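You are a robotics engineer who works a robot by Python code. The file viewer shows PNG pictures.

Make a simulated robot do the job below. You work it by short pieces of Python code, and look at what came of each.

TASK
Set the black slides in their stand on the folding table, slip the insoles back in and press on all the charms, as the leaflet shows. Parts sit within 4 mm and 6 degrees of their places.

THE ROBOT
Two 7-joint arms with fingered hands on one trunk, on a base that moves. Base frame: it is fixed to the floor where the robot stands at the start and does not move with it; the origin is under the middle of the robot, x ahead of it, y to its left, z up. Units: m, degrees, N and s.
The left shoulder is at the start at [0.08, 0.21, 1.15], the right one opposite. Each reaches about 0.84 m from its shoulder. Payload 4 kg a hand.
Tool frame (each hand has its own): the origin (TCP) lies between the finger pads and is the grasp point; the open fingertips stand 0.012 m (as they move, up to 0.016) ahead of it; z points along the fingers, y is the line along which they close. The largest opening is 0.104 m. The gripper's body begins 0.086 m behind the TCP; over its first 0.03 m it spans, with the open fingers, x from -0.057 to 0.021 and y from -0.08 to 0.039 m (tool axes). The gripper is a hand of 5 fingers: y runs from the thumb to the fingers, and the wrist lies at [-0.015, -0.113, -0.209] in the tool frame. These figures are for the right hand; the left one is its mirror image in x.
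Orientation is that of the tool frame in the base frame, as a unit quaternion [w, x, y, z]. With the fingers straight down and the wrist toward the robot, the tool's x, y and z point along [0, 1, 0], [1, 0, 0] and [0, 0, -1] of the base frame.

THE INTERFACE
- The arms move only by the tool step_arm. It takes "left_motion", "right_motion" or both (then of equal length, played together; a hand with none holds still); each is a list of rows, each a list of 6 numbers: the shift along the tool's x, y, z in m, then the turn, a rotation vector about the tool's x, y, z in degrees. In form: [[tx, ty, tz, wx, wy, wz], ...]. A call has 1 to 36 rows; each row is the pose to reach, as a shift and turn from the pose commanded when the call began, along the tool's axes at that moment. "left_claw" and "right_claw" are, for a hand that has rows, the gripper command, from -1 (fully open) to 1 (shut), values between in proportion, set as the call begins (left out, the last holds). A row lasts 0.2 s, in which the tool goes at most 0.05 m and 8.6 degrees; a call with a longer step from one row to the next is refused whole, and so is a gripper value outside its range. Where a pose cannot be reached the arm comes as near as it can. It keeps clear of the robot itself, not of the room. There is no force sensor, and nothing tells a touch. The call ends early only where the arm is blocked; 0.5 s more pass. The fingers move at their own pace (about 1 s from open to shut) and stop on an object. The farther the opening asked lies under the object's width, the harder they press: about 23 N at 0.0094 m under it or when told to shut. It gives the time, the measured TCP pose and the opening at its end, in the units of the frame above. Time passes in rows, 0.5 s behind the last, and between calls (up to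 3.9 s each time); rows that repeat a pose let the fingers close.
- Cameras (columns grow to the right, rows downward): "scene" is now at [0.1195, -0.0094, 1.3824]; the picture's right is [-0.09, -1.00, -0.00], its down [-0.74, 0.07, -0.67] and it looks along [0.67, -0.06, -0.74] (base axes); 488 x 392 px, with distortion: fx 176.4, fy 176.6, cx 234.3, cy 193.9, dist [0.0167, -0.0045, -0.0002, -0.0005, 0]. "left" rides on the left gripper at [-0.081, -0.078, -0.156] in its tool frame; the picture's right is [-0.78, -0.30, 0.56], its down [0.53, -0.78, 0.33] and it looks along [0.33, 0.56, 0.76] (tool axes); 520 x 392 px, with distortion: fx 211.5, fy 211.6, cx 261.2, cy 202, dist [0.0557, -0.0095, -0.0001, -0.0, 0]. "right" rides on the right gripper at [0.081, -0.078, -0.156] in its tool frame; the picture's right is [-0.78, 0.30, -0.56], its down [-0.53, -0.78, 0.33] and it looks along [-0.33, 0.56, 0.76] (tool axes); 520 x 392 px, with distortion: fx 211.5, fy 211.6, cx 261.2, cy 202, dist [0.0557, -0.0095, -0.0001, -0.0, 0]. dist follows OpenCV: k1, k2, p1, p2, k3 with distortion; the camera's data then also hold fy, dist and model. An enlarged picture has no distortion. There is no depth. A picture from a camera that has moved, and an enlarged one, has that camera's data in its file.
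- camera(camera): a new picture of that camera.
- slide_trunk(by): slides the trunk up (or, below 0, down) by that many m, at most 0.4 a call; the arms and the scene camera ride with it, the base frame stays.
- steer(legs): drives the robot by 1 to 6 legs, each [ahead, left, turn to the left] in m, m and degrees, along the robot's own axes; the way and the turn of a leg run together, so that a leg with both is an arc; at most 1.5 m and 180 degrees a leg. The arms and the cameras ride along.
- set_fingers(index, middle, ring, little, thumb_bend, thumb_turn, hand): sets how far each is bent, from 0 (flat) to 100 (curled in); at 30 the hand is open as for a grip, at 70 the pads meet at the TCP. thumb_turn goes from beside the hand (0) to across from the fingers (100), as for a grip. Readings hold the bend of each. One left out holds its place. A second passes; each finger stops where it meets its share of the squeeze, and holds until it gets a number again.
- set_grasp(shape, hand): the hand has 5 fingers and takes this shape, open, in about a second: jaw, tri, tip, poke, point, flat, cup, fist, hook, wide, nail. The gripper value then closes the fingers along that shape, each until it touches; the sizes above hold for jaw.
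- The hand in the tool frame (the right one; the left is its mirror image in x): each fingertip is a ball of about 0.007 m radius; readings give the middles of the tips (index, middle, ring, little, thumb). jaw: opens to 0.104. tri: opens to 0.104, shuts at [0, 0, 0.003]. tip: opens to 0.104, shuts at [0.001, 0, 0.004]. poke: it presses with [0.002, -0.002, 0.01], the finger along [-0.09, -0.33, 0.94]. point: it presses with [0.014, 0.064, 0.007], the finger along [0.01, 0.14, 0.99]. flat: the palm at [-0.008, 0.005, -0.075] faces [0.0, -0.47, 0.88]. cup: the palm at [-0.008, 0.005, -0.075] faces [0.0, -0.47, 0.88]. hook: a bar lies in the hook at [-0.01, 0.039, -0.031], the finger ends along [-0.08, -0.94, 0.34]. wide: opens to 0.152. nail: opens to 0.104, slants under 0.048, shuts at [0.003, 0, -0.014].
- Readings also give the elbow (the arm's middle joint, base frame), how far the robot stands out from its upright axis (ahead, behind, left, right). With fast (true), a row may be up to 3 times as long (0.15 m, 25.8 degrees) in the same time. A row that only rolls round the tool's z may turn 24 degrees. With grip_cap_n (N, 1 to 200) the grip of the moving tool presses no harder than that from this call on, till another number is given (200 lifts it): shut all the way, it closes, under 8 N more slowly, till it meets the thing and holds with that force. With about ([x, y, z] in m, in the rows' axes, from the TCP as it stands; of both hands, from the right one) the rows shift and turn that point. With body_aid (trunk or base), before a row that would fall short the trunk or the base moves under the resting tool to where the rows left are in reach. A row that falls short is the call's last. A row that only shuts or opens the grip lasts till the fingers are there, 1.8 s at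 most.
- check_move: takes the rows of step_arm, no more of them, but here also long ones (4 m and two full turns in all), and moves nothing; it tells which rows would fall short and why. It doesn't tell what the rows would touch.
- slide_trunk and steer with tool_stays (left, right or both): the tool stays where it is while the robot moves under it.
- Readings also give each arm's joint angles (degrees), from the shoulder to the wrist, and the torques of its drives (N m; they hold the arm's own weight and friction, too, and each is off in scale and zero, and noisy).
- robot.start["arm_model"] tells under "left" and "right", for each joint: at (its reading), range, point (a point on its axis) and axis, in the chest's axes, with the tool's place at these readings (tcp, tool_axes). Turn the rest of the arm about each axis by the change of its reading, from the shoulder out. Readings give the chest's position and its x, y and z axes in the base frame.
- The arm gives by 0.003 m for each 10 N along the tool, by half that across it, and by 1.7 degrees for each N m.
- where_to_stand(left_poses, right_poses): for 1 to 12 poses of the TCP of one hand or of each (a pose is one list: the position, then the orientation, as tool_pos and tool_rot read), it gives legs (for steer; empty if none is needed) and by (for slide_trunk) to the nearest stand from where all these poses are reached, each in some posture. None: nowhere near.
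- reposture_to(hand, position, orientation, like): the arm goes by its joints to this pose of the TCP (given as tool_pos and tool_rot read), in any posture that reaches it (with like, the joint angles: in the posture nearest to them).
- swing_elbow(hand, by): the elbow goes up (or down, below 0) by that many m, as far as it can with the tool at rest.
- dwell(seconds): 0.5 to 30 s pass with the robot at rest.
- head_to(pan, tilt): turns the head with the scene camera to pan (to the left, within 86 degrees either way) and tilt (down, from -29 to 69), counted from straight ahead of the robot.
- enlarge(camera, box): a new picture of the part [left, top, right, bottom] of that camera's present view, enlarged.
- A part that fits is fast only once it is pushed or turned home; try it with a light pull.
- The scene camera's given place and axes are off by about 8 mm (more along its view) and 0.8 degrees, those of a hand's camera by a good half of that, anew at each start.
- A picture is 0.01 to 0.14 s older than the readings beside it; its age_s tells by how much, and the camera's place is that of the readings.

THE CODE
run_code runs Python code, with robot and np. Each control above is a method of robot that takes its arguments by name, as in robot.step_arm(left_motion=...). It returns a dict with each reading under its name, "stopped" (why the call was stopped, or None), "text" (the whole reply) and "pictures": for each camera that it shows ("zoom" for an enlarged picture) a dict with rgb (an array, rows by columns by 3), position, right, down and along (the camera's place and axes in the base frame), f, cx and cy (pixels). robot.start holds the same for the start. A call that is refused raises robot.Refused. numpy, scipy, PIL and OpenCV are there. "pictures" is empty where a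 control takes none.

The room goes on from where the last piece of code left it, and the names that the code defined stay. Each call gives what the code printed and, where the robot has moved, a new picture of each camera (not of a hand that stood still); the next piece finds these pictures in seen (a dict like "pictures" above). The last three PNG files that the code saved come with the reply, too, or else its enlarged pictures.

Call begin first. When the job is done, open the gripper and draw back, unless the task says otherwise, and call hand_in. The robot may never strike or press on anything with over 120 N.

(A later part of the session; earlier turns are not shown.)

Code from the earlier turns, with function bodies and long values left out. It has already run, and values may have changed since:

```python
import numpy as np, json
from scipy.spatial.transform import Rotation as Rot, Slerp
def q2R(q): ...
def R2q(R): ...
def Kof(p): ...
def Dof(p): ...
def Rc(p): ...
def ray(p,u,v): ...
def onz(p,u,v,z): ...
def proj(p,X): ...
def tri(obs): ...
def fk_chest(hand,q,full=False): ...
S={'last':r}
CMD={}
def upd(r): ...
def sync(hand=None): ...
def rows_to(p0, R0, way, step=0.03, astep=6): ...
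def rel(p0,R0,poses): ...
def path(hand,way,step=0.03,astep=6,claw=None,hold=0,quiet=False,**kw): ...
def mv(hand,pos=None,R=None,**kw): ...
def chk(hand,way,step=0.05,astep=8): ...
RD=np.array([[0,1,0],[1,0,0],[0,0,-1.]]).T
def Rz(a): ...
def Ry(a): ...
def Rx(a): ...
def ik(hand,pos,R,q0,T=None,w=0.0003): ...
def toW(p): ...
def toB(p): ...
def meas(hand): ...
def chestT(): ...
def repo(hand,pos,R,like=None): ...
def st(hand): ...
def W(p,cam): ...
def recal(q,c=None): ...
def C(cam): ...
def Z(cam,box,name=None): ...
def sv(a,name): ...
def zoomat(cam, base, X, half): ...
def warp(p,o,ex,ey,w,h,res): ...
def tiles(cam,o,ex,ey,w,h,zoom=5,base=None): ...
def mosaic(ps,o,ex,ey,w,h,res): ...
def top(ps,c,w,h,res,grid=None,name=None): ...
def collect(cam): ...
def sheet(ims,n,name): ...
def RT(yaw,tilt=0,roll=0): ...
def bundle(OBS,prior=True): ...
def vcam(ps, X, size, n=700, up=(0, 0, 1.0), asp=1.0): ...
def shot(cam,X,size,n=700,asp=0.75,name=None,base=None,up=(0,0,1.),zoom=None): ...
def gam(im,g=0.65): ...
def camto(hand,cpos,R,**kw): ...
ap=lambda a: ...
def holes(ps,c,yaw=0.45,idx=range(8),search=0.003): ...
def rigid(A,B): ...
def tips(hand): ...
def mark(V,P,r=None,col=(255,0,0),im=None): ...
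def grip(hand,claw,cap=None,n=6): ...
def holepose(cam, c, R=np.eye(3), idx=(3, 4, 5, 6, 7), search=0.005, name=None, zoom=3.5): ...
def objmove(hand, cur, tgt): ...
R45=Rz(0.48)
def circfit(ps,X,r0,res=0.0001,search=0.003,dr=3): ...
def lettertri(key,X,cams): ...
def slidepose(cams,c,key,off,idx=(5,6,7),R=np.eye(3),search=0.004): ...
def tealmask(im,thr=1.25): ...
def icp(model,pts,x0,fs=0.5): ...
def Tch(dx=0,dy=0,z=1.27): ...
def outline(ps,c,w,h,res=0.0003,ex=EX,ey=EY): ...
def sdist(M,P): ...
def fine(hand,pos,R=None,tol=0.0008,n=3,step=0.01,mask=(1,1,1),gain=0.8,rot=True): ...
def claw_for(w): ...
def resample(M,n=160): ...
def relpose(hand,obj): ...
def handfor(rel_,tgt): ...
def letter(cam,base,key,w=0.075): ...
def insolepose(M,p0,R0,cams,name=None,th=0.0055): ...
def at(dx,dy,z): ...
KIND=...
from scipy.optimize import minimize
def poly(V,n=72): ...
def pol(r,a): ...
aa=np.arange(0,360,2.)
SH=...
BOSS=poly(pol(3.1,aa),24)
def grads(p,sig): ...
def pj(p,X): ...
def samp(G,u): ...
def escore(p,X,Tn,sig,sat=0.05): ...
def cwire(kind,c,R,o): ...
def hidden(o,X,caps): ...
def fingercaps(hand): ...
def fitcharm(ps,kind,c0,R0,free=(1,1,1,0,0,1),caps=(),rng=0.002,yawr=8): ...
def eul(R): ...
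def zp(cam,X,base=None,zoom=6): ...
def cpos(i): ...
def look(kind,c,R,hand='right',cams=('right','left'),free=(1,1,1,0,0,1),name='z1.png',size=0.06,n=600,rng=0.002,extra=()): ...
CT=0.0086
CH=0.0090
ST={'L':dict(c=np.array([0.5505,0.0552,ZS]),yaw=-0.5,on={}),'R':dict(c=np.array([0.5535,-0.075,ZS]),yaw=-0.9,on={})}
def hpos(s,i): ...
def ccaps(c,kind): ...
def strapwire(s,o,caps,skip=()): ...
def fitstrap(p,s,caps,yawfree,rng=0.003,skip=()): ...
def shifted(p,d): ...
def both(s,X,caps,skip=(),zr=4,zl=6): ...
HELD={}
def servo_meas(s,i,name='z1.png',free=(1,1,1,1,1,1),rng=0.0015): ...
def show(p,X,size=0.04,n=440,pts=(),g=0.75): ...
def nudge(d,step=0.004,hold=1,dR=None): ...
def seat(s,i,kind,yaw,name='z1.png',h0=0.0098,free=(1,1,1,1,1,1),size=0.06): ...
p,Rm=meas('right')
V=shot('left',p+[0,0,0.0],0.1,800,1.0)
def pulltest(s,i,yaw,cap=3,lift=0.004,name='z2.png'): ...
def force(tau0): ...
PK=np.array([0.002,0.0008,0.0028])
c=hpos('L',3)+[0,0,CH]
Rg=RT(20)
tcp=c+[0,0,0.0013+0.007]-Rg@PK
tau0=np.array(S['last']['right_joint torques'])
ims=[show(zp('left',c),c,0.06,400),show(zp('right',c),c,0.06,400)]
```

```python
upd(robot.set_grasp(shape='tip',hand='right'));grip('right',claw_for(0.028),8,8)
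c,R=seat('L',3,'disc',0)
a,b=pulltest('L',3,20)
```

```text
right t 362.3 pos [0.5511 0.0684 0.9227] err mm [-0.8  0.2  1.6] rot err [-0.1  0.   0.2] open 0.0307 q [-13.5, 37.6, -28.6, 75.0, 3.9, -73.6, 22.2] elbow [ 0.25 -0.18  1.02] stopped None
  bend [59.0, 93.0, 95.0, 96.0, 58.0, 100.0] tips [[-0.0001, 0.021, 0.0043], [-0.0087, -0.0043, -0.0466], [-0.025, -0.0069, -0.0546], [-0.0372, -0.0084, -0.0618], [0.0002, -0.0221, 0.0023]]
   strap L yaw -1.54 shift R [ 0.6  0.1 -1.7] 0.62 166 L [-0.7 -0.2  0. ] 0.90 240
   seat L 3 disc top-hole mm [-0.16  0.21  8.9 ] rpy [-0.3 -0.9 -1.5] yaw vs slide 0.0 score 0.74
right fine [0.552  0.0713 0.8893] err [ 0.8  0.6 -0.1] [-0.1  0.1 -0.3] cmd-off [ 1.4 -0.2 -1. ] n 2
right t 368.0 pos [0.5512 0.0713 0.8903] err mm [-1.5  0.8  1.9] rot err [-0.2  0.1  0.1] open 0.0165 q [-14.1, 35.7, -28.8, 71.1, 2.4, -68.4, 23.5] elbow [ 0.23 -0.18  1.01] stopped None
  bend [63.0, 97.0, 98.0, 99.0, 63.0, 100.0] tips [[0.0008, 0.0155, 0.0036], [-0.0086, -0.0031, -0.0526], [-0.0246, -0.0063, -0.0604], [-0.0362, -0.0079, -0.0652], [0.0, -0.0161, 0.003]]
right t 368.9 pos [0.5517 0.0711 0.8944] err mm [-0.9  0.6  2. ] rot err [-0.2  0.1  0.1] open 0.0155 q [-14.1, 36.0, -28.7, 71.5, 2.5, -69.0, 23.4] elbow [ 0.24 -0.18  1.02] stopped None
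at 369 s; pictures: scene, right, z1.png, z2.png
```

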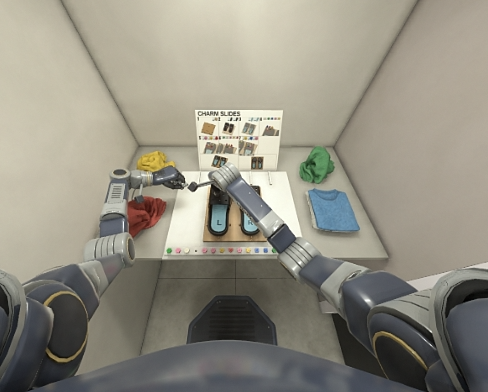

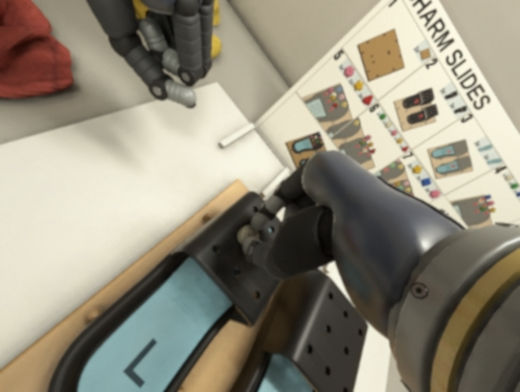

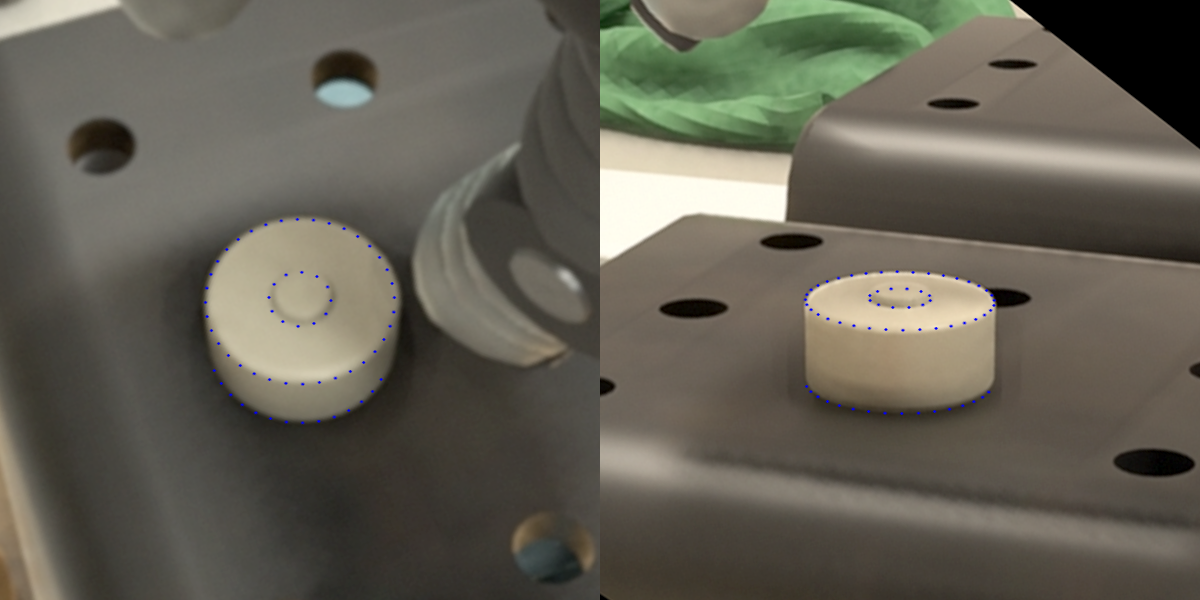

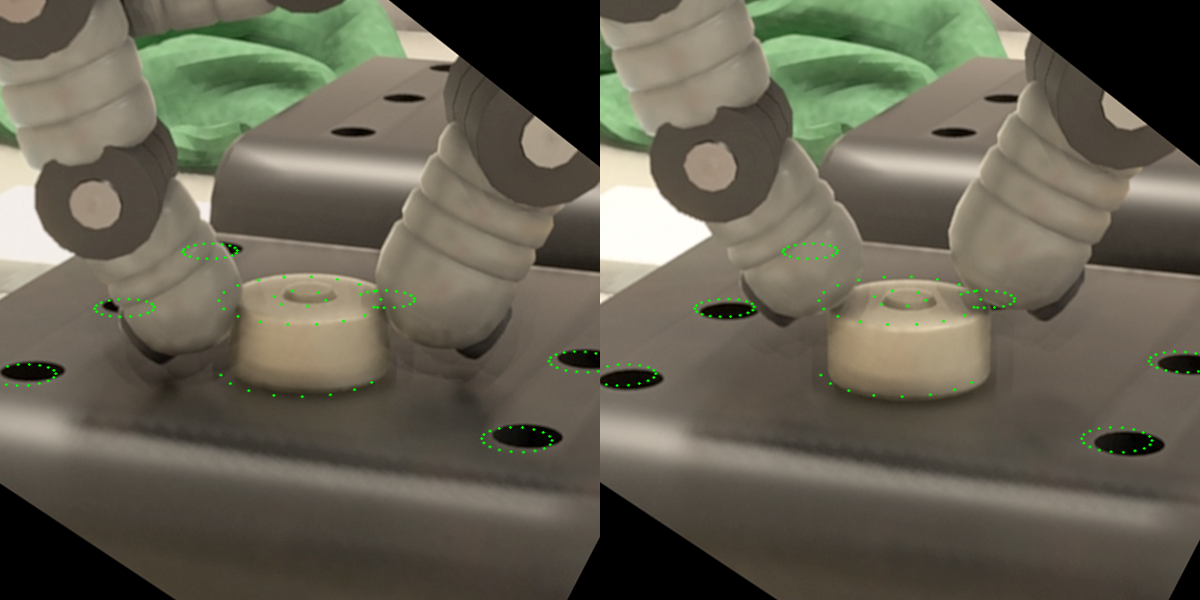

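```python
grip('right',claw_for(0.027),8,6)
nudge([0,0,-0.0065],step=0.002,hold=2);st('right')
grip('right',1,3,12)
c=hpos('L',3)+[0,0,CH];a=zp('left',c);nudge([0,0,0.004],step=0.002,hold=2);b=zp('left',c);st('right')
nudge([0,0,-0.003],step=0.002);grip('right',claw_for(0.027),8,6);nudge([0,0,0.03],step=0.006);d=zp('left',c)
sheet([show(q,c,0.07,480,[(strapwire('L',q['position'],[])[0][::2],(0,255,0))]) for q in (a,b,d)],3,'z2.png')
```

```text
right t 370.9 pos [0.5514 0.0711 0.8939] err mm [-1.2  0.7  1.5] rot err [-0.2  0.1  0.1] open 0.0264 q [-14.1, 36.0, -28.8, 71.5, 2.5, -69.0, 23.4] elbow [ 0.24 -0.18  1.02] stopped None
  bend [58.0, 93.0, 95.0, 96.0, 60.0, 100.0] tips [[0.0003, 0.0209, 0.0045], [-0.0075, -0.004, -0.047], [-0.0261, -0.0083, -0.0549], [-0.0369, -0.0082, -0.0622], [-0.0013, -0.0215, 0.0031]]
right t 372.3 pos [0.5527 0.0709 0.888 ] err mm [0.1 0.4 2.1] rot err [-0.2 -0.3  0.1] open 0.0267 q [-14.1, 35.5, -28.8, 71.0, 2.2, -67.9, 23.6] elbow [ 0.24 -0.18  1.01] stopped None
right t 374.9 pos [0.553  0.071  0.8882] err mm [0.4 0.6 2.3] rot err [-0.2 -0.3  0.1] open 0.013 q [-14.2, 35.6, -28.8, 70.9, 2.2, -67.9, 23.6] elbow [ 0.24 -0.18  1.01] stopped None
  bend [64.0, 97.0, 98.0, 99.0, 64.0, 100.0] tips [[0.0012, 0.0147, 0.0042], [-0.0081, -0.0024, -0.0536], [-0.0248, -0.0052, -0.06], [-0.0364, -0.0078, -0.0654], [-0.0004, -0.0153, 0.0029]]
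right t 375.8 pos [0.5496 0.0694 0.8909] err mm [-3.1 -1.1  1. ] rot err [-0.3 -0.   0.1] open 0.0128 q [-14.2, 35.8, -28.7, 71.3, 2.4, -68.7, 23.4] elbow [ 0.24 -0.18  1.01] stopped None
right t 379.0 pos [0.5517 0.0698 0.8884] err mm [-1.  -0.7  1.5] rot err [-0.3 -0.2  0.2] open 0.0257 q [-14.2, 35.6, -28.7, 70.9, 2.3, -68.1, 23.5] elbow [ 0.24 -0.18  1.01] stopped None
  bend [59.0, 93.0, 95.0, 96.0, 60.0, 100.0] tips [[-0.0005, 0.0214, 0.0036], [-0.0088, -0.0031, -0.0466], [-0.0244, -0.0064, -0.056], [-0.0365, -0.0079, -0.062], [0.0011, -0.0217, 0.0029]]
at 381 s; pictures: scene, right, z2.png
```

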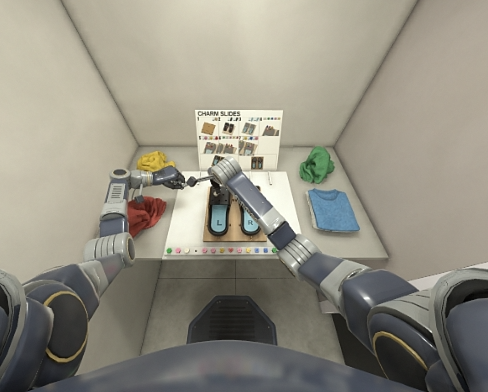

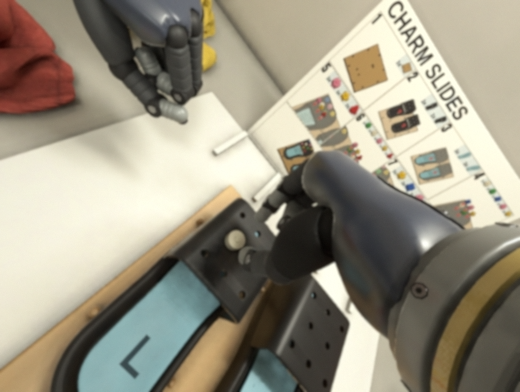

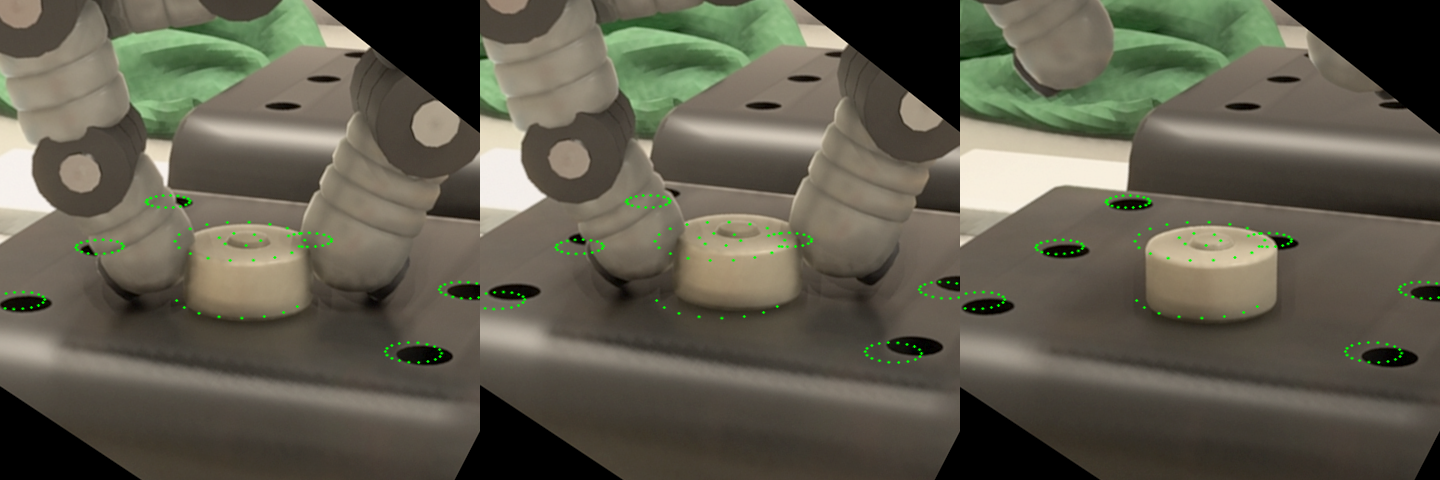

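```python
def both(s,X,caps,skip=(),zr=4,zl=6,upd_=True):
    pr_=zp('right',X,zoom=zr);pl_=zp('left',X,zoom=zl)
    d,dy,v,n=fitstrap(pr_,s,caps,1,skip=skip);ST[s]['yaw']+=dy*0.7
    d2,_,v2,n2=fitstrap(pl_,s,caps,0,skip=skip)
    m=np.array([0.3*d[0]+0.7*d2[0],0.7*d[1]+0.3*d2[1],0])*0.6*(min(v,v2)>0.35);ST[s]['c']=ST[s]['c']+m;d=d-m;d2=d2-m
    print('   strap',s,ST[s]['c'][:2],'yaw %.2f'%ST[s]['yaw'],'shift R',np.round(d*1000,1),'%.2f'%v,n,'L',np.round(d2*1000,1),'%.2f'%v2,n2)
    return shifted(pr_,d),shifted(pl_,d2),d,d2
def servo_meas(s,i,name='z1.png',free=(1,1,1,1,1,1),rng=0.0015,yawr=0):
    kind=HELD['kind'];p,Rm=meas('right');c=p+Rm@HELD['p'];R=Rm@HELD['R'];h=hpos(s,i)
    caps=fingercaps('right');a,b,d,d2=both(s,(c+h)/2,caps+ccaps(c,kind));h=hpos(s,i)
    caps=[(q-d,r) for q,r in caps];oc=[q for j,v in ST[s]['on'].items() for q in ccaps(hpos(s,j)+[0,0,v['h']],v['kind'])]
    c,R,v=fitcharm([a,b],kind,c-d,R,free,caps+oc,rng,yawr=yawr)
    HELD['p']=0.5*HELD['p']+0.5*Rm.T@(c+d-p);HELD['R']=Rm.T@R
    tip=c-R[:,2]*(CH+0.006)
    print('   held',kind,'tip-hole mm',np.round((tip-h)*1000,1),'rpy',eul(R),'score %.2f'%v,'in tool',np.round(HELD['p']*1000,1))
    S['im']=np.hstack([show(q,(c+h)/2,0.07,520,[(cwire(kind,c,R,q['position'])[0][::2],(0,0,255)),(strapwire(s,q['position'],caps+ccaps(c,kind))[0][::2],(0,255,0)),(tip,(255,0,0))]) for q in (a,b)])
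    if name: sv(S['im'],name)
    return c,R,tip,h
def ok(r):
    if r['stopped']: raise RuntimeError('stopped: '+str(r['stopped']))
def pick(i,yaw,cap=8,opening=0.029,dz=0.003,close=True,off=(0,0)):
    c=cpos(i);kind=KIND[i];Rg=RT(yaw+0.45);p0=CMD['right'][0]
    if S['last']['right_shape']!='tip': upd(robot.set_grasp(shape='tip',hand='right'))
    way=[(np.r_[p0[:2],max(p0[2],0.92)],CMD['right'][1]),(np.r_[0.40,(c[1]+p0[1])/2,0.92],Rg),(c+[0,0,0.06],Rg),(c+[0,0,0.025],Rg)]
    poses=rows_to(*CMD['right'],way+[(c+[0,0,0.003],Rg)],0.04,8)
    t=robot.check_move(right_motion=rel(*CMD['right'],poses))['text']
    if 'every row is in reach' not in t: print(t);raise RuntimeError('reach')
    ok(path('right',way,step=0.025,claw=claw_for(opening),hold=1,quiet=True,grip_cap_n=cap))
    fine('right',c+[0,0,0.02],Rg,n=1)
    a=zp('right',c,zoom=5);c1,R1,v=fitcharm([a],kind,c,R45,(1,1,0,0,0,1),fingercaps('right'),0.003);print('   seen',c1,eul(R1),'%.2f'%v)
    if v<0.35 or np.linalg.norm(c1-c)>0.0035: sv(show(a,c,0.06,600,[(cwire(kind,c1,R1,a['position'])[0],(0,0,255))]),'z1.png');raise RuntimeError('charm not where expected')
    t=(c+c1)/2+Rg@[off[0],off[1],0];fine('right',t+[0,0,0.006],Rg,n=1,step=0.006);fine('right',t+[0,0,dz],Rg,n=3,step=0.004,tol=0.0007)
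    a=zp('right',c,zoom=5);c1,R1,v=fitcharm([a],kind,c,R45,(1,1,0,0,0,1),fingercaps('right'),0.0025);p,Rm=meas('right');e=Rm.T@(c1-p)-[off[0],off[1],0]*np.array([-1,-1,0])
    print('   at grip: in tool mm',np.round(e*1000,1),eul(R1),'%.2f'%v)
    if abs(e[0])>0.0009 and v>0.35: nudge(Rm@[np.clip(e[0],-0.002,0.002)*0.8,0,0])
    im1=show(a,c,0.06,520,[(cwire(kind,c1,R1,a['position'])[0][::2],(0,0,255))])
    if not close: sv(im1,'z1.png');return
    r=upd(robot.step_arm(right_motion=[[0]*6]*7,right_claw=1.0,grip_cap_n=cap))
    nudge([0,0,0.012],step=0.003,hold=0);nudge([0,0,0.035],step=0.01)
    p,Rm=meas('right');a=zp('right',p,zoom=5)
    c2,R2,v=fitcharm([a],kind,p+Rm@[0,-0.0005,0.0025],R1,(1,1,0,0,0,1),fingercaps('right'),0.0025)
    HELD.update(kind=kind,p=Rm.T@(c2-p),R=Rm.T@R2,i=i)
    print('   picked',kind,'opening',S['last']['right_opening'],'in tool',np.round(HELD['p']*1000,1),eul(R2),'%.2f'%v)
    sv(np.hstack([im1,show(a,c2,0.06,520,[(cwire(kind,c2,R2,a['position'])[0][::2],(0,0,255))])]),'z1.png')
pick(12,0)
```

```text
right fine [ 0.3336 -0.1649  0.828 ] err [ 0.1  0.  -1.8] [ 0.1  0.1 -0.2] cmd-off [ 1.1  1.6 -0.6] n 0
   seen [ 0.3347 -0.165   0.8098] [0.  0.  0.4] 0.65
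right fine [ 0.3334 -0.1639  0.8183] err [-0.6  1.1  2.5] [ 0.2 -0.  -0.2] cmd-off [1.  1.6 1.2] n 0
right fine [ 0.3345 -0.1642  0.8121] err [ 0.4  0.7 -0.7] [-0.  -0.3 -0.2] cmd-off [ 1.9  1.2 -1.3] n 2
   at grip: in tool mm [ 0.  -1.2  2.3] [ 0.   0.  -0.1] 0.62
   picked hex opening 0.0158 in tool [ 0.7 -0.1  2.5] [0.  0.  0.1] 0.67
at 392 s; pictures: scene, right, z1.png
```

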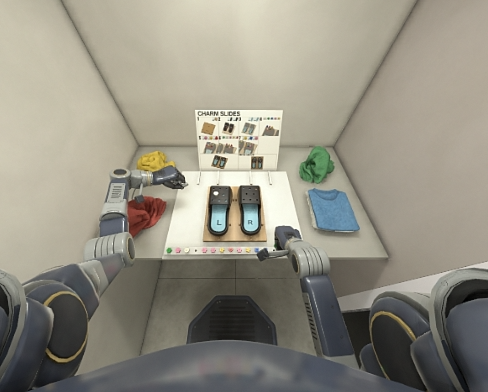

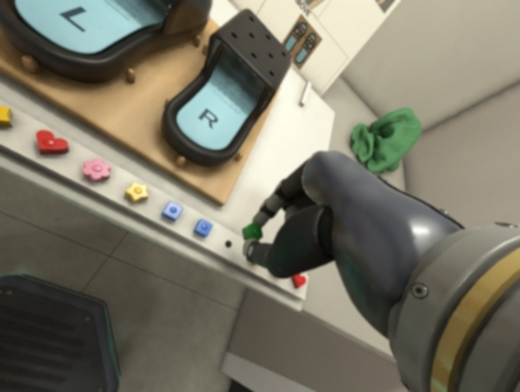

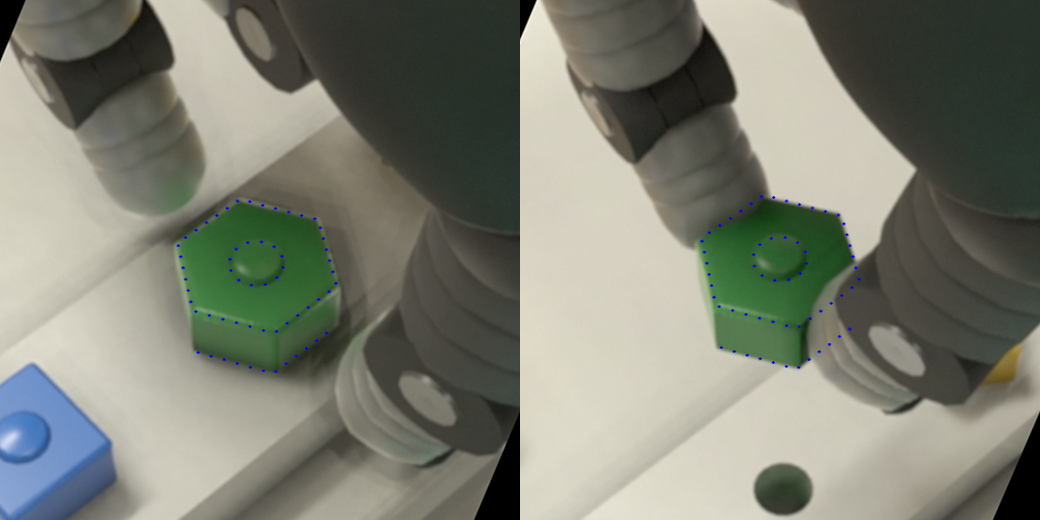

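```python
def approach(s,i,turn):
    # turn: the charm's goal yaw in the slide's frame, counted from its pose in the holder
    h=hpos(s,i);Rt=Rz(turn+ST[s]['yaw']);HELD['turn']=turn
    cy=eul(CMD['right'][1]@HELD['R'])[2];Rg=Rz(turn+ST[s]['yaw']-cy)@CMD['right'][1];p0=CMD['right'][0]
    tcp=h+[0,0,CH+0.006+0.016]-Rg@HELD['p']
    way=[(np.r_[p0[:2],0.915],CMD['right'][1]),(np.r_[tcp[:2],0.925],Rg),(tcp,Rg)]
    t=robot.check_move(right_motion=rel(*CMD['right'],rows_to(*CMD['right'],way+[(tcp-[0,0,0.025],Rg)],0.04,8)))['text']
    if 'every row is in reach' not in t: print(t);raise RuntimeError('reach')
    ok(path('right',way,step=0.02,astep=5,hold=1,quiet=True))
    return align(s,i,(0.005,0.002),first=True)
def align(s,i,heights,first=False,tol=0.0006):
    c,R,tip,h=servo_meas(s,i,None,rng=0.0025 if first else 0.0015,yawr=6 if first else 0);ims=[S['im']]
    for k,z in enumerate(list(heights)+[heights[-1]]*3):
        Rt=Rz(HELD['turn']+ST[s]['yaw'])
        if HELD['kind']=='disc': Rt=Rz(eul(R)[2])
        rv=Rot.from_matrix(Rt@R.T).as_rotvec(degrees=True);e=h+[0,0,z]-tip
        if k>=len(heights) and np.linalg.norm(e[:2])<tol and abs(rv[2])<1.5: break
        rv=np.where(np.abs(rv)>[2.5,2.5,0.8],rv*[0.8,0.8,1],0);rv=np.clip(rv,-12,12)
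        if k>=len(heights): e[2]*=0.5
        D=Rot.from_rotvec(rv,degrees=True).as_matrix();pt,_=meas('right')
        d=e-(D@(tip-pt)-(tip-pt));ok(nudge(d,dR=D))
        c,R,tip,h=servo_meas(s,i,None)
    sv(np.vstack([ims[0],S['im']]),'z1.png');S['al']=(c,R,tip,h)
    return np.linalg.norm((tip-h)[:2])<0.0009
print(approach('L',4,30))
```

```text
strap L [0.5498 0.0562] yaw -0.76 shift R [0.3 1.3 0. ] 0.66 299 L [-0.8 -1.   0.8] 0.84 271
   held hex tip-hole mm [-1.8  2.6 16.6] rpy [11.4 -1.3 30.5] score 0.48 in tool [1.5 0.7 2. ]
   strap L [0.5494 0.0558] yaw -0.60 shift R [-0.4 -0.4 -0.7] 0.68 284 L [-0.2  0.1 -0.8] 0.85 269
   held hex tip-hole mm [ 0.4 -1.8  6.3] rpy [-4.5  1.2 30.9] score 0.55 in tool [1.3 0.1 2.6]
   strap L [0.5492 0.0561] yaw -0.45 shift R [-0.5  0.5  0.5] 0.70 271 L [ 0.  -0.5 -0.8] 0.85 269
   held hex tip-hole mm [-0.6 -0.2  3.1] rpy [-2.9 -1.8 29.3] score 0.56 in tool [ 2.  -0.5  1.8]
   strap L [0.5492 0.0565] yaw -0.33 shift R [ 0.1  0.6 -0. ] 0.71 264 L [ 0.  -0.7 -0.8] 0.86 269
   held hex tip-hole mm [-0.2 -0.7  2.5] rpy [-4.4  3.2 26.3] score 0.57 in tool [ 2.5 -0.4  1.3]
   strap L [0.5495 0.0567] yaw -0.23 shift R [-0.   0.3 -0.1] 0.73 252 L [ 0.3 -0.2 -0.9] 0.86 268
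   held hex tip-hole mm [-0.5 -0.1  2.1] rpy [-1.4  1.2 31.5] score 0.59 in tool [ 2.7 -0.2  1.1]
   strap L [0.5495 0.057 ] yaw -0.30 shift R [-0.4  0.3  0.4] 0.73 260 L [ 0.2 -0.2 -1. ] 0.86 268
   held hex tip-hole mm [0.5 1.3 2.2] rpy [-1.2  0.7 29.6] score 0.58 in tool [ 3.  -0.   0.7]
False
at 400 s; pictures: scene, right, z1.png
```

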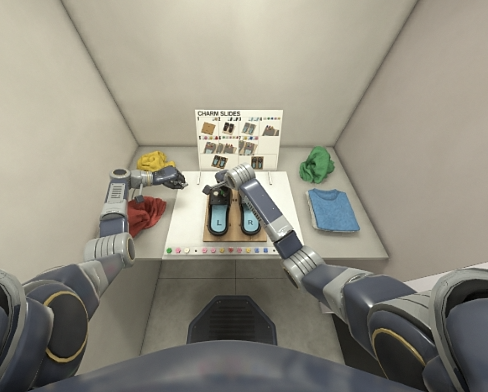

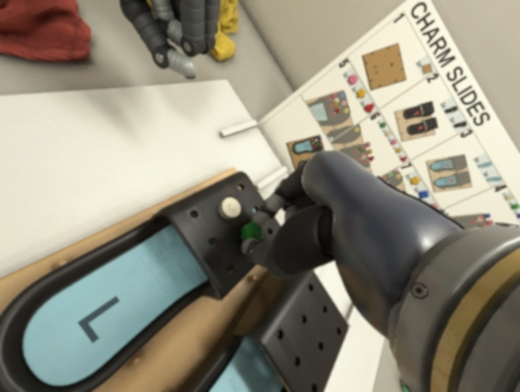

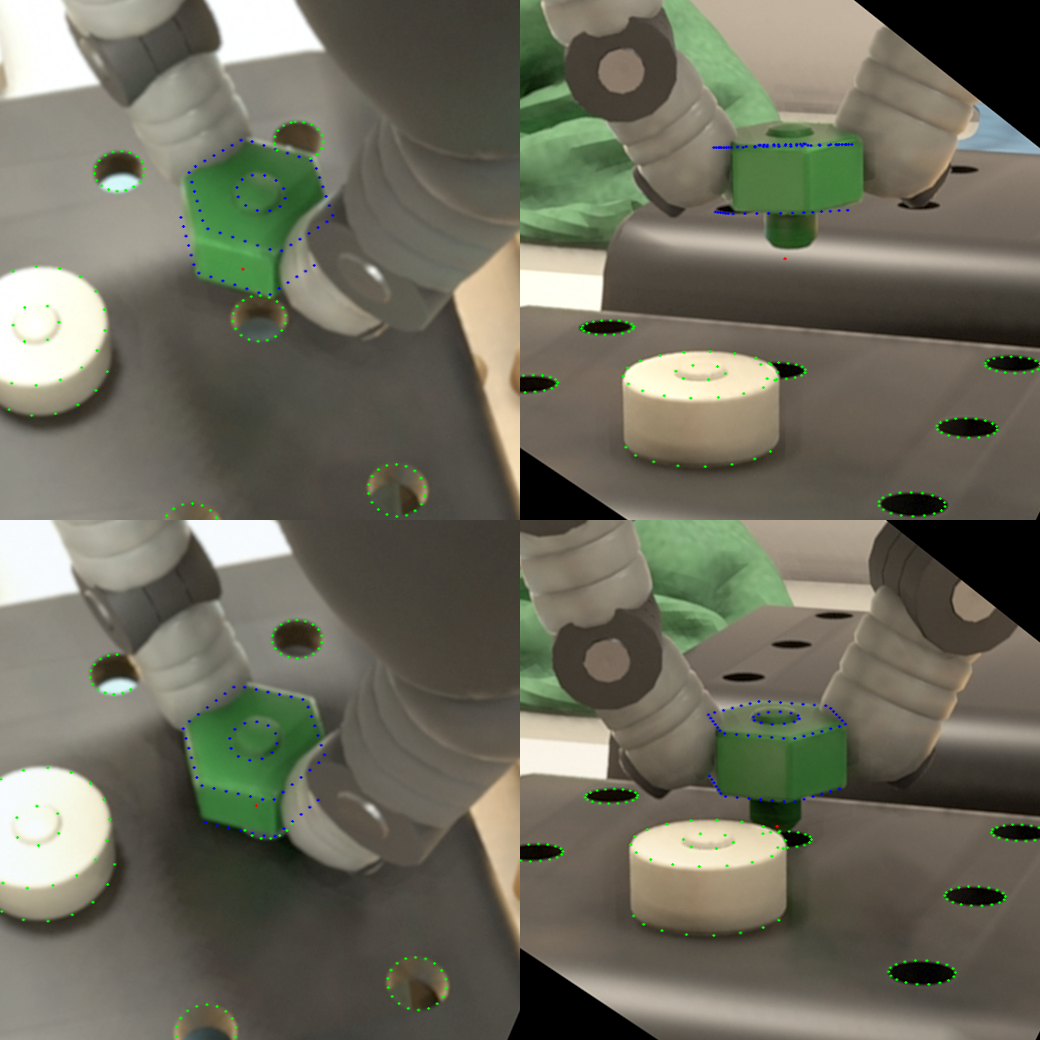

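```python
PEGC=poly(pol(2.5,aa),20)
def cwire(kind,c,R,o,peg=False):
    P,Tn,N=SH[kind];X=c+P@R.T;Nw=N@R.T;v=o-X;v/=np.linalg.norm(v,axis=1)[:,None];vn=(v*Nw).sum(1);z=R[:,2]
    k=vn>0.12;Xs=[X,X[k]-z*CT,c+BOSS[0]@R.T+z*0.0002];Ts=[Tn@R.T,Tn[k]@R.T,BOSS[1]@R.T]
    e=np.cross(z,o-c);e/=np.linalg.norm(e);w=P@R.T@e
    for j in (w.argmax(),w.argmin()):
        q=X[j]+e*np.sign(w[j])*(0.00015 if kind in('hex','square','star') else 0)
        Xs.append(q-np.outer(np.linspace(0.001,0.008,8),z));Ts.append(np.tile(z,(8,1)))
    if peg:
        f=np.cross(e,z);f*=np.sign(f@(o-c));el=np.arcsin((o-c)@z/np.linalg.norm(o-c));d0=max(0,0.0085*np.tan(el))+0.0004
        if d0<0.0042:
            t=np.arange(d0,0.0047,0.0004)
            for sg in (1,-1): Xs.append(c+sg*e*0.0035-np.outer(CH+t,z));Ts.append(np.tile(z,(len(t),1)))
            m=(PEGC[2]@R.T@f)>0.2;Xs.append((c-z*(CH+0.0059)+PEGC[0]@R.T)[m]);Ts.append((PEGC[1]@R.T)[m])
    return np.vstack(Xs),np.vstack(Ts),k
def fitcharm(ps,kind,c0,R0,free=(1,1,1,0,0,1),caps=(),rng=0.002,yawr=8,peg=False,lam=0.012):
    c0=np.array(c0,float);free=np.array(free,float)*[1,1,1,1,1,kind!='disc'];sc=np.array([1e-3]*3+[np.radians(4)]*3)*free
    def pose(x): y=x*sc;return c0+y[:3],Rot.from_rotvec(y[3:]).as_matrix()@R0
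    def prep(x):
        c,R=pose(x);out=[]
        for p in ps:
            X,Tn,k=cwire(kind,c,R,p['position'],peg);m=~hidden(p['position'],X,caps);out.append((p,((X-c)@R)[m],(Tn@R)[m]))
        return out
    def f(x,sig,pre):
        c,R=pose(x);return -sum(escore(p,c+X@R.T,Tn@R.T,sig).sum() for p,X,Tn in pre)/sum(len(X) for _,X,_ in pre)+3e-4*(x**2).sum()+lam*(x[3:5]**2).sum()
    pre=prep(np.zeros(6));g=np.arange(-rng,rng+1e-9,0.0005)*1000
    cand=[np.array([a,b,z,0,0,w]) for a in g for b in g for z in ((-1.4,-0.7,0,0.7,1.4) if free[2] and len(ps)>1 else (0,)) for w in ((-yawr/4,0,yawr/4) if free[5] and yawr else (0,))]
    v=[f(x,2.2,pre) for x in cand];res=[]
    for i in np.argsort(v)[:3]:
        x=cand[i]
        for sig,s0 in ((2.0,0.4),(1.2,0.2)):
            pre=prep(x);s=minimize(f,x,args=(sig,pre),method='Nelder-Mead',options=dict(initial_simplex=x+np.r_[np.zeros((1,6)),np.eye(6)*s0],xatol=0.02,fatol=1e-4,maxfev=500));x=s.x
        res.append((s.fun,x))
    v,x=min(res,key=lambda a:a[0]);c,R=pose(x);return c,R,-v
def camR(p): return np.array([p['right'],p['down'],p['along']]).T
def servo_meas(s,i,name='z1.png',free=(1,1,1,1,1,1),rng=0.0015,yawr=0):
    kind=HELD['kind'];p,Rm=meas('right');c=p+Rm@HELD['p'];R=Rm@HELD['R'];h=hpos(s,i)
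    caps=fingercaps('right');a,b,d,d2=both(s,(c+h)/2,caps+ccaps(c,kind));h=hpos(s,i)
    c=a['position']+camR(a)@HELD['pc'] if 'pc' in HELD else c-d
    caps=[(q-d,r) for q,r in caps];oc=[q for j,v in ST[s]['on'].items() for q in ccaps(hpos(s,j)+[0,0,v['h']],v['kind'])]
    c,R,v=fitcharm([a,b],kind,c,R,free,caps+oc+[(h-[0,0,0.0099],0.01)],rng,yawr=yawr,peg=True)
    HELD['pc']=camR(a).T@(c-a['position']);HELD['R']=Rot.from_matrix([HELD['R'],Rm.T@R]).mean().as_matrix()
    tip=c-R[:,2]*(CH+0.006)
    print('   held',kind,'tip-hole mm',np.round((tip-h)*1000,1),'rpy',eul(R),'score %.2f'%v,'in cam',np.round(HELD['pc']*1000,1))
    S['im']=np.hstack([show(q,(c+h)/2,0.07,520,[(cwire(kind,c,R,q['position'],True)[0][::2],(0,0,255)),(strapwire(s,q['position'],caps+ccaps(c,kind))[0][::2],(0,255,0)),(tip,(255,0,0))]) for q in (a,b)])
    if name: sv(S['im'],name)
    return c,R,tip,h
def both(s,X,caps,skip=(),zr=4,zl=6,upd_=True):
    pr_=zp('right',X,zoom=zr);pl_=zp('left',X,zoom=zl)
    d,dy,v,n=fitstrap(pr_,s,caps,1,skip=skip);ST[s]['yaw']+=dy*0.7
    d2,_,v2,n2=fitstrap(pl_,s,caps,0,skip=skip)
    a1=ST[s]['c']-pr_['position'];a2=ST[s]['c']-pl_['position'];g1=d-a1*d[2]/a1[2];g2=d2-a2*d2[2]/a2[2]
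    m=np.array([0.5*g1[0]+0.5*d2[0],g1[1],0])*0.4*(min(v,v2)>0.35);ST[s]['c']=ST[s]['c']+m;d=d-m;d2=d2-m
    print('   strap',s,ST[s]['c'][:2],'yaw %.2f'%ST[s]['yaw'],'shift R',np.round(d*1000,1),'%.2f'%v,n,'L',np.round(d2*1000,1),'%.2f'%v2,n2)
    return shifted(pr_,d),shifted(pl_,d2),d,d2
print(eul(CMD['right'][1]@RT(30).T))
nudge([0,0,0.004]);mv('right',None,RT(30),astep=2,hold=1)
HELD['R']=RT(0.45).T@Rz(0.2);HELD['p']=np.array([0.001,-0.0003,0.0022])
for k in range(3): o=servo_meas('L',4,rng=0.002)
```

```text
[-0.5 -1.3 -2.9]
right t 401.5 pos [0.5508 0.0384 0.8987] err mm [-2.  -1.1  1.6] rot err [-0.   0.   0.2] open 0.0154 q [-10.7, 32.9, -22.4, 75.7, 10.2, -69.2, 3.2] elbow [ 0.22 -0.19  1.01] stopped None
   strap L [0.5495 0.0565] yaw -0.23 shift R [-0.  -0.6 -0.3] 0.72 283 L [ 0.2  0.3 -0.9] 0.86 276
   held hex tip-hole mm [ 0.3 -0.   5.9] rpy [-0.3  0.8 31. ] score 0.61 in cam [ -6.3  26.8 193. ]
   strap L [0.5495 0.0563] yaw -0.20 shift R [ 0.  -0.4 -0.4] 0.72 281 L [ 0.2  0.4 -1. ] 0.86 276
   held hex tip-hole mm [0.2 0.1 5.9] rpy [-0.2  0.6 30.6] score 0.60 in cam [ -6.4  26.8 193. ]
   strap L [0.5495 0.0561] yaw -0.21 shift R [-0.  -0.2 -0.2] 0.72 277 L [ 0.2  0.6 -1. ] 0.86 276
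   held hex tip-hole mm [ 0.3 -0.   5.9] rpy [-0.4  0.9 32.5] score 0.60 in cam [ -6.4  26.8 192.9]
at 402 s; pictures: scene, right, z1.png
```

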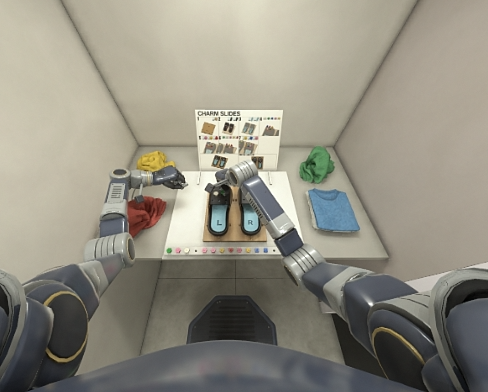

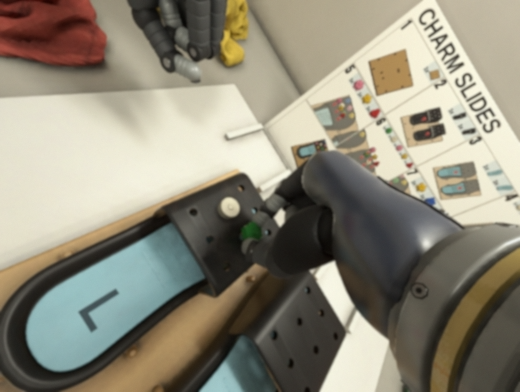

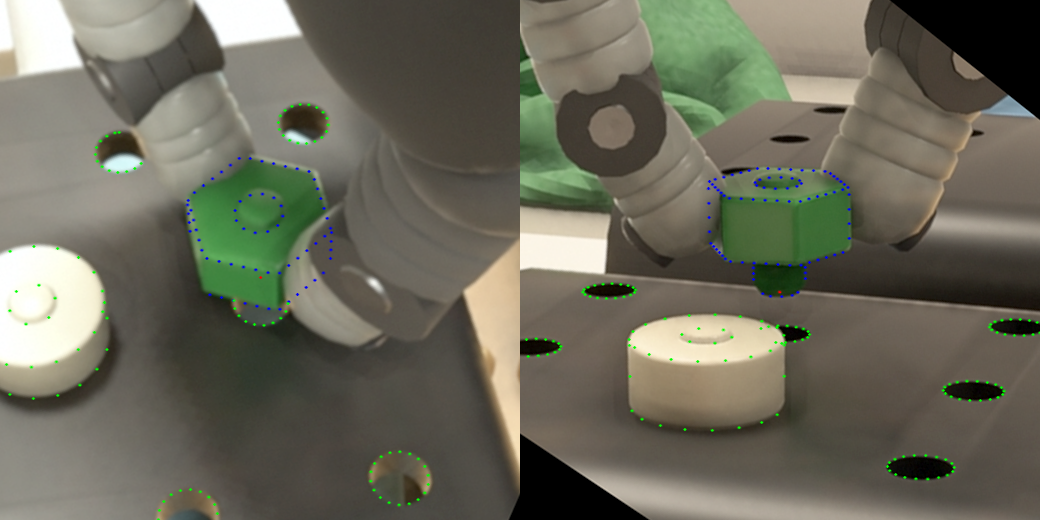

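```python
def align(s,i,heights,first=False,tol=0.0006):
    c,R,tip,h=servo_meas(s,i,None,rng=0.0025 if first else 0.0015,yawr=5 if first else 0);ims=[S['im']]
    for k,z in enumerate(list(heights)+[heights[-1]]*3):
        pt,Rm=meas('right');Ra=Rm@HELD['R'];Rt=Rz(HELD['turn']+ST[s]['yaw'])
        if HELD['kind']=='disc': Rt=Rz(eul(Ra)[2])
        rv=Rot.from_matrix(Rt@Ra.T).as_rotvec(degrees=True);e=h+[0,0,z]-tip
        if k>=len(heights) and np.linalg.norm(e[:2])<tol and abs(rv[2])<1.8: break
        rv=np.where(np.abs(rv)>[3,3,1.0 if k<2 else 1.8],rv*[0.8,0.8,1],0);rv=np.clip(rv,-10,10)
        if k>=len(heights): e[2]*=0.5;e[:2]*=0.8
        D=Rot.from_rotvec(rv,degrees=True).as_matrix()
        d=e-(D@(tip-pt)-(tip-pt));ok(nudge(d,dR=D))
        c,R,tip,h=servo_meas(s,i,None)
    sv(np.vstack([ims[0],S['im']]),'z1.png');S['al']=(c,R,tip,h)
    return np.linalg.norm((tip-h)[:2])<0.0009
def insert(s,i,opening=None):
    c,R,tip,h=S['al'];e=h-tip
    ok(nudge([e[0]*0.7,e[1]*0.7,e[2]-0.0047],step=0.002))
    c,R,tip,h=servo_meas(s,i,None);im=S['im']
    if (tip-h)[2]>-0.0028:
        if (tip-h)[2]<-0.0012 and np.linalg.norm((tip-h)[:2])<0.001:
            ok(nudge([0,0,-0.002],step=0.002));c,R,tip,h=servo_meas(s,i,None);im=S['im']
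    if (tip-h)[2]>-0.0028: sv(im,'z1.png');print('NOT IN');return False
    w=S['last']['right_opening'];opening=w+0.0095 if opening is None else opening
    upd(robot.step_arm(right_motion=[[0]*6]*5,right_claw=claw_for(opening)))
    nudge([0,0,0.012],step=0.004,hold=0);nudge([0,0,0.022],step=0.01)
    c,R=seat(s,i,HELD['kind'],HELD['turn'],'z2.png',h0=0.0092);sv(im,'z1.png');S['seat']=(c,R)
    return True
def seat(s,i,kind,yaw,name='z1.png',h0=0.0092,free=(1,1,1,1,1,1),size=0.06):
    h=hpos(s,i);caps=fingercaps('right');old=ST[s]['on'].pop(i,None)
    a,b,d,d2=both(s,h+[0,0,0.005],caps+ccaps(h+[0,0,h0],kind),skip=(i,));h=hpos(s,i)
    oc=[(q-d,r) for q,r in caps]+[q for j,v in ST[s]['on'].items() for q in ccaps(hpos(s,j)+[0,0,v['h']],v['kind'])]
    c,R,v=fitcharm([a,b],kind,h+[0,0,h0],Rz(yaw+ST[s]['yaw']),free,oc,0.001,yawr=7,lam=0.004)
    e=eul(R);print('   SEAT',s,i,kind,'top-hole mm',np.round((c-h)*1000,2),'rpy',e,'yaw error %.1f'%(e[2]-ST[s]['yaw']-yaw),'score %.2f'%v)
    ST[s]['on'][i]=dict(kind=kind,yaw=e[2]-ST[s]['yaw'],h=(c-h)[2],goal=yaw)
    S['im']=np.hstack([show(q,c,size,520,[(cwire(kind,c,R,q['position'])[0][::2],(0,0,255))]) for q in (a,b)])
    if name: sv(S['im'],name)
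    return c,R
print(align('L',4,(0.0018,)))
print(insert('L',4))
```

```text
strap L [0.5495 0.056 ] yaw -0.21 shift R [-0.1 -0.1 -0.2] 0.72 277 L [ 0.2  0.6 -1. ] 0.86 276
   held hex tip-hole mm [0.1 0.3 6. ] rpy [-0.3  1.1 32.3] score 0.59 in cam [ -6.5  26.5 192.8]
   strap L [0.5495 0.0558] yaw -0.19 shift R [-0.7 -0.4  0.8] 0.73 268 L [ 0.3  0.7 -1. ] 0.86 276
   held hex tip-hole mm [-0.1  0.2  2. ] rpy [-0.7  2.4 30. ] score 0.63 in cam [ -5.8  26.1 192.5]
True
   strap L [0.5494 0.0566] yaw -0.23 shift R [-0.4  1.2 -0.1] 0.74 242 L [ 0.3  0.2 -0.9] 0.87 262
   held hex tip-hole mm [ 0.2 -0.5 -3.6] rpy [ 1.2  1.9 30.5] score 0.58 in cam [ -5.2  26.9 192.4]
   strap L [0.5494 0.056 ] yaw -0.29 shift R [-0.5 -0.9  0. ] 0.69 275 L [ 0.4  0.9 -0.9] 0.88 266
   SEAT L 4 hex top-hole mm [ 0.12 -0.26  8.89] rpy [-1.4 -0.6 31.4] yaw error 1.7 score 0.69
True
at 407 s; pictures: scene, right, z2.png, z1.png
```

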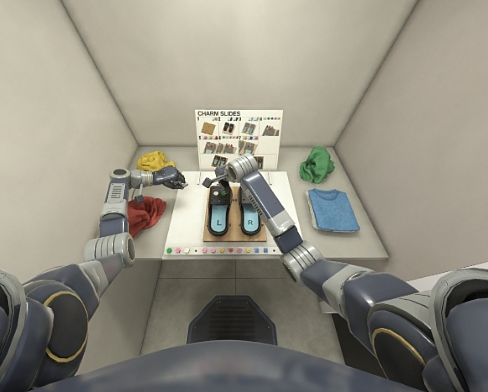

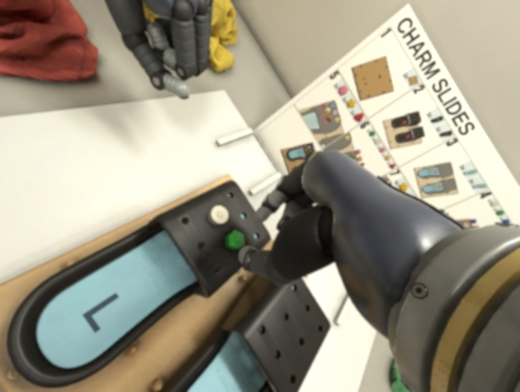

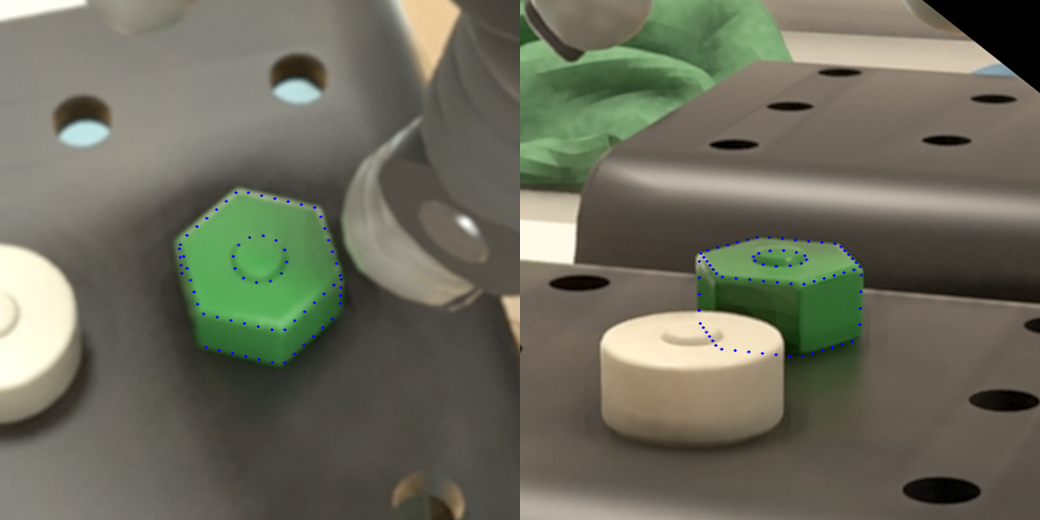

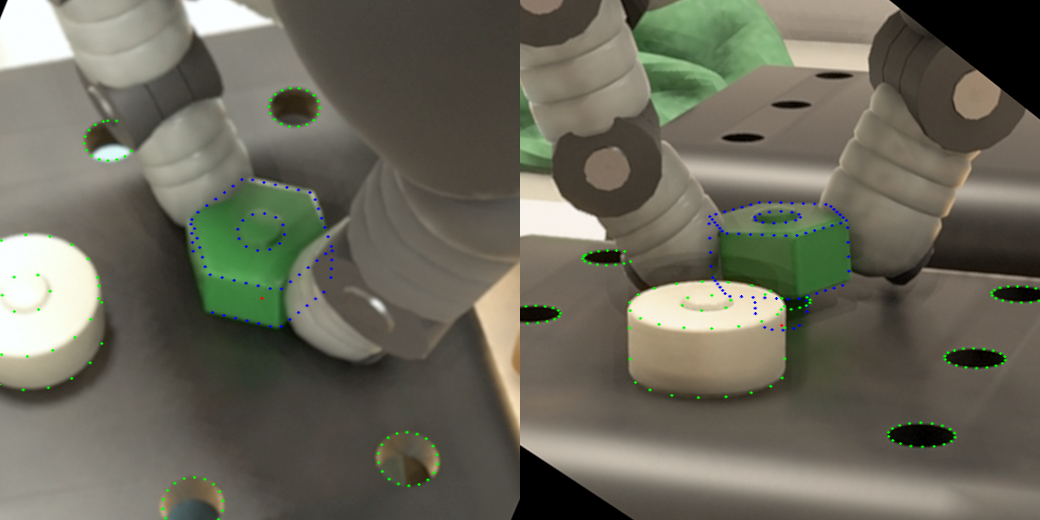

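```python
def press(s,i,yaw=None,over=0.007,name='z1.png'):
    v=ST[s]['on'][i];c=hpos(s,i)+[0,0,CH]
    if yaw is None: yaw=float(np.clip(eul(CMD['right'][1]@RD.T)[2],0,35))
    Rg=RT(yaw,17);tcp=c+[0,0,0.0013+0.007]-Rg@PK
    if CMD['right'][0][2]<0.914: nudge([0,0,0.915-CMD['right'][0][2]],step=0.01)
    if S['last']['right_shape']!='poke': upd(robot.set_grasp(shape='poke',hand='right'))
    ok(mv('right',tcp+[0,0,0.018],Rg,step=0.015,astep=5,hold=1,quiet=True,claw=1.0,grip_cap_n=200))
    ok(mv('right',tcp+[0,0,0.006],Rg,step=0.008,hold=1,quiet=True));fine('right',tcp+[0,0,0.003],Rg,n=2,tol=0.001)
    tau0=np.array(S['last']['right_joint torques']);a=zp('left',c);a2=zp('right',c)
    ok(nudge([0,0,-0.003-over],step=0.002,hold=2));p,_=meas('right');b=zp('left',c)
    print('   PRESS force',np.round(force(tau0),1),'give mm',np.round((p-CMD['right'][0])*1000,1),'tip',S['last']['right_fingertips'][0])
    nudge([0,0,over+0.003],step=0.003,hold=0);nudge([0,0,0.025],step=0.01)
    S['imp']=np.hstack([show(q,c,0.06,347) for q in (a2,a,b)])[:,:1040]
    if name: sv(S['imp'],name)
def pull(s,i,yaw,name='z2.png',opening=0.026,lift=0.0042):
    v=ST[s]['on'][i];c=hpos(s,i)+[0,0,v['h']];Rg=RT(yaw)
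    if CMD['right'][0][2]<0.914: nudge([0,0,0.915-CMD['right'][0][2]],step=0.01)
    if S['last']['right_shape']!='tip': upd(robot.set_grasp(shape='tip',hand='right'))
    ok(mv('right',c+[0,0,0.028],Rg,step=0.015,astep=5,hold=3,quiet=True,claw=claw_for(opening),grip_cap_n=8))
    fine('right',c+[0,0,0.012],Rg,n=2,step=0.008,tol=0.001);ok(nudge([0,0,-0.0098],step=0.003))
    upd(robot.step_arm(right_motion=[[0]*6]*10,right_claw=1.0,grip_cap_n=3));w=S['last']['right_opening']
    a0=zp('left',c);nudge([0.0008,0,lift],step=0.002,hold=2)
    caps=fingercaps('right');old=ST[s]['on'].pop(i);sv_=(ST[s]['c'].copy(),ST[s]['yaw']);h=hpos(s,i)
    a,b,d,d2=both(s,c,caps+ccaps(c,v['kind']),skip=(i,));h=hpos(s,i)
    oc=[(q-d,r) for q,r in caps]+[q for j,u in ST[s]['on'].items() for q in ccaps(hpos(s,j)+[0,0,u['h']],u['kind'])]
    res=[fitcharm([a,b],v['kind'],h+[0,0,z],Rz(v['yaw']+ST[s]['yaw']),(1,1,1,1,1,0),oc,0.0005,yawr=0) for z in (0.009,0.012)]
    cc,R,sc=max(res,key=lambda x:x[2]);ST[s]['on'][i]=old;ST[s]['c'],ST[s]['yaw']=sv_
    gap=(cc-h)[2]*1000-8.9;fast=gap<0.8
    print('   PULL opening',w,S['last']['right_opening'],'gap mm %.1f'%gap,'slide lifted %.1f'%(d2[2]*1000),'score %.2f'%sc,'FAST' if fast else 'LOOSE')
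    S['imq']=np.hstack([show(a0,c,0.06,520),show(b,c,0.06,520,[(strapwire(s,b['position'],[])[0][::3],(0,255,0))])])
    nudge([-0.0008,0,-lift+0.0005],step=0.002);upd(robot.step_arm(right_motion=[[0]*6]*5,right_claw=claw_for(opening),grip_cap_n=8))
    nudge([0,0,0.012],step=0.004,hold=0);nudge([0,0,0.022],step=0.01)
    if name: sv(S['imq'],name)
    return fast
press('L',4)
print(pull('L',4,30))
seat('L',4,'hex',30,'z3.png')
```

```text
right fine [0.5491 0.0381 0.8968] err [ 0.2  0.2 -1.9] [ 0. -0.  0.] cmd-off [ 2.1 -0.3 -1.9] n 1
   PRESS force [ 0.   0.9 -8.5] give mm [-1.9 -0.   8.8] tip [0.0025, 0.0005, 0.0032]
right fine [0.5491 0.041  0.8974] err [-0.2  0.5  0.5] [-0.   0.2 -0.1] cmd-off [ 1.3  0.3 -0.9] n 1
   strap L [0.5494 0.0551] yaw -0.59 shift R [-0.1 -1.2  1.2] 0.69 236 L [-0.6 -0.6 -0. ] 0.87 245
   PULL opening 0.0189 0.017 gap mm 0.2 slide lifted -0.0 score 0.64 FAST
True
   strap L [0.5495 0.0557] yaw -0.56 shift R [ 0.6 -0.4  0.2] 0.70 279 L [-0.5 -1.  -0.1] 0.87 266
   SEAT L 4 hex top-hole mm [-0.16  0.08  8.97] rpy [-1.5 -0.5 32.3] yaw error 2.9 score 0.69
at 430 s; pictures: scene, z1.png, z2.png, z3.png
```

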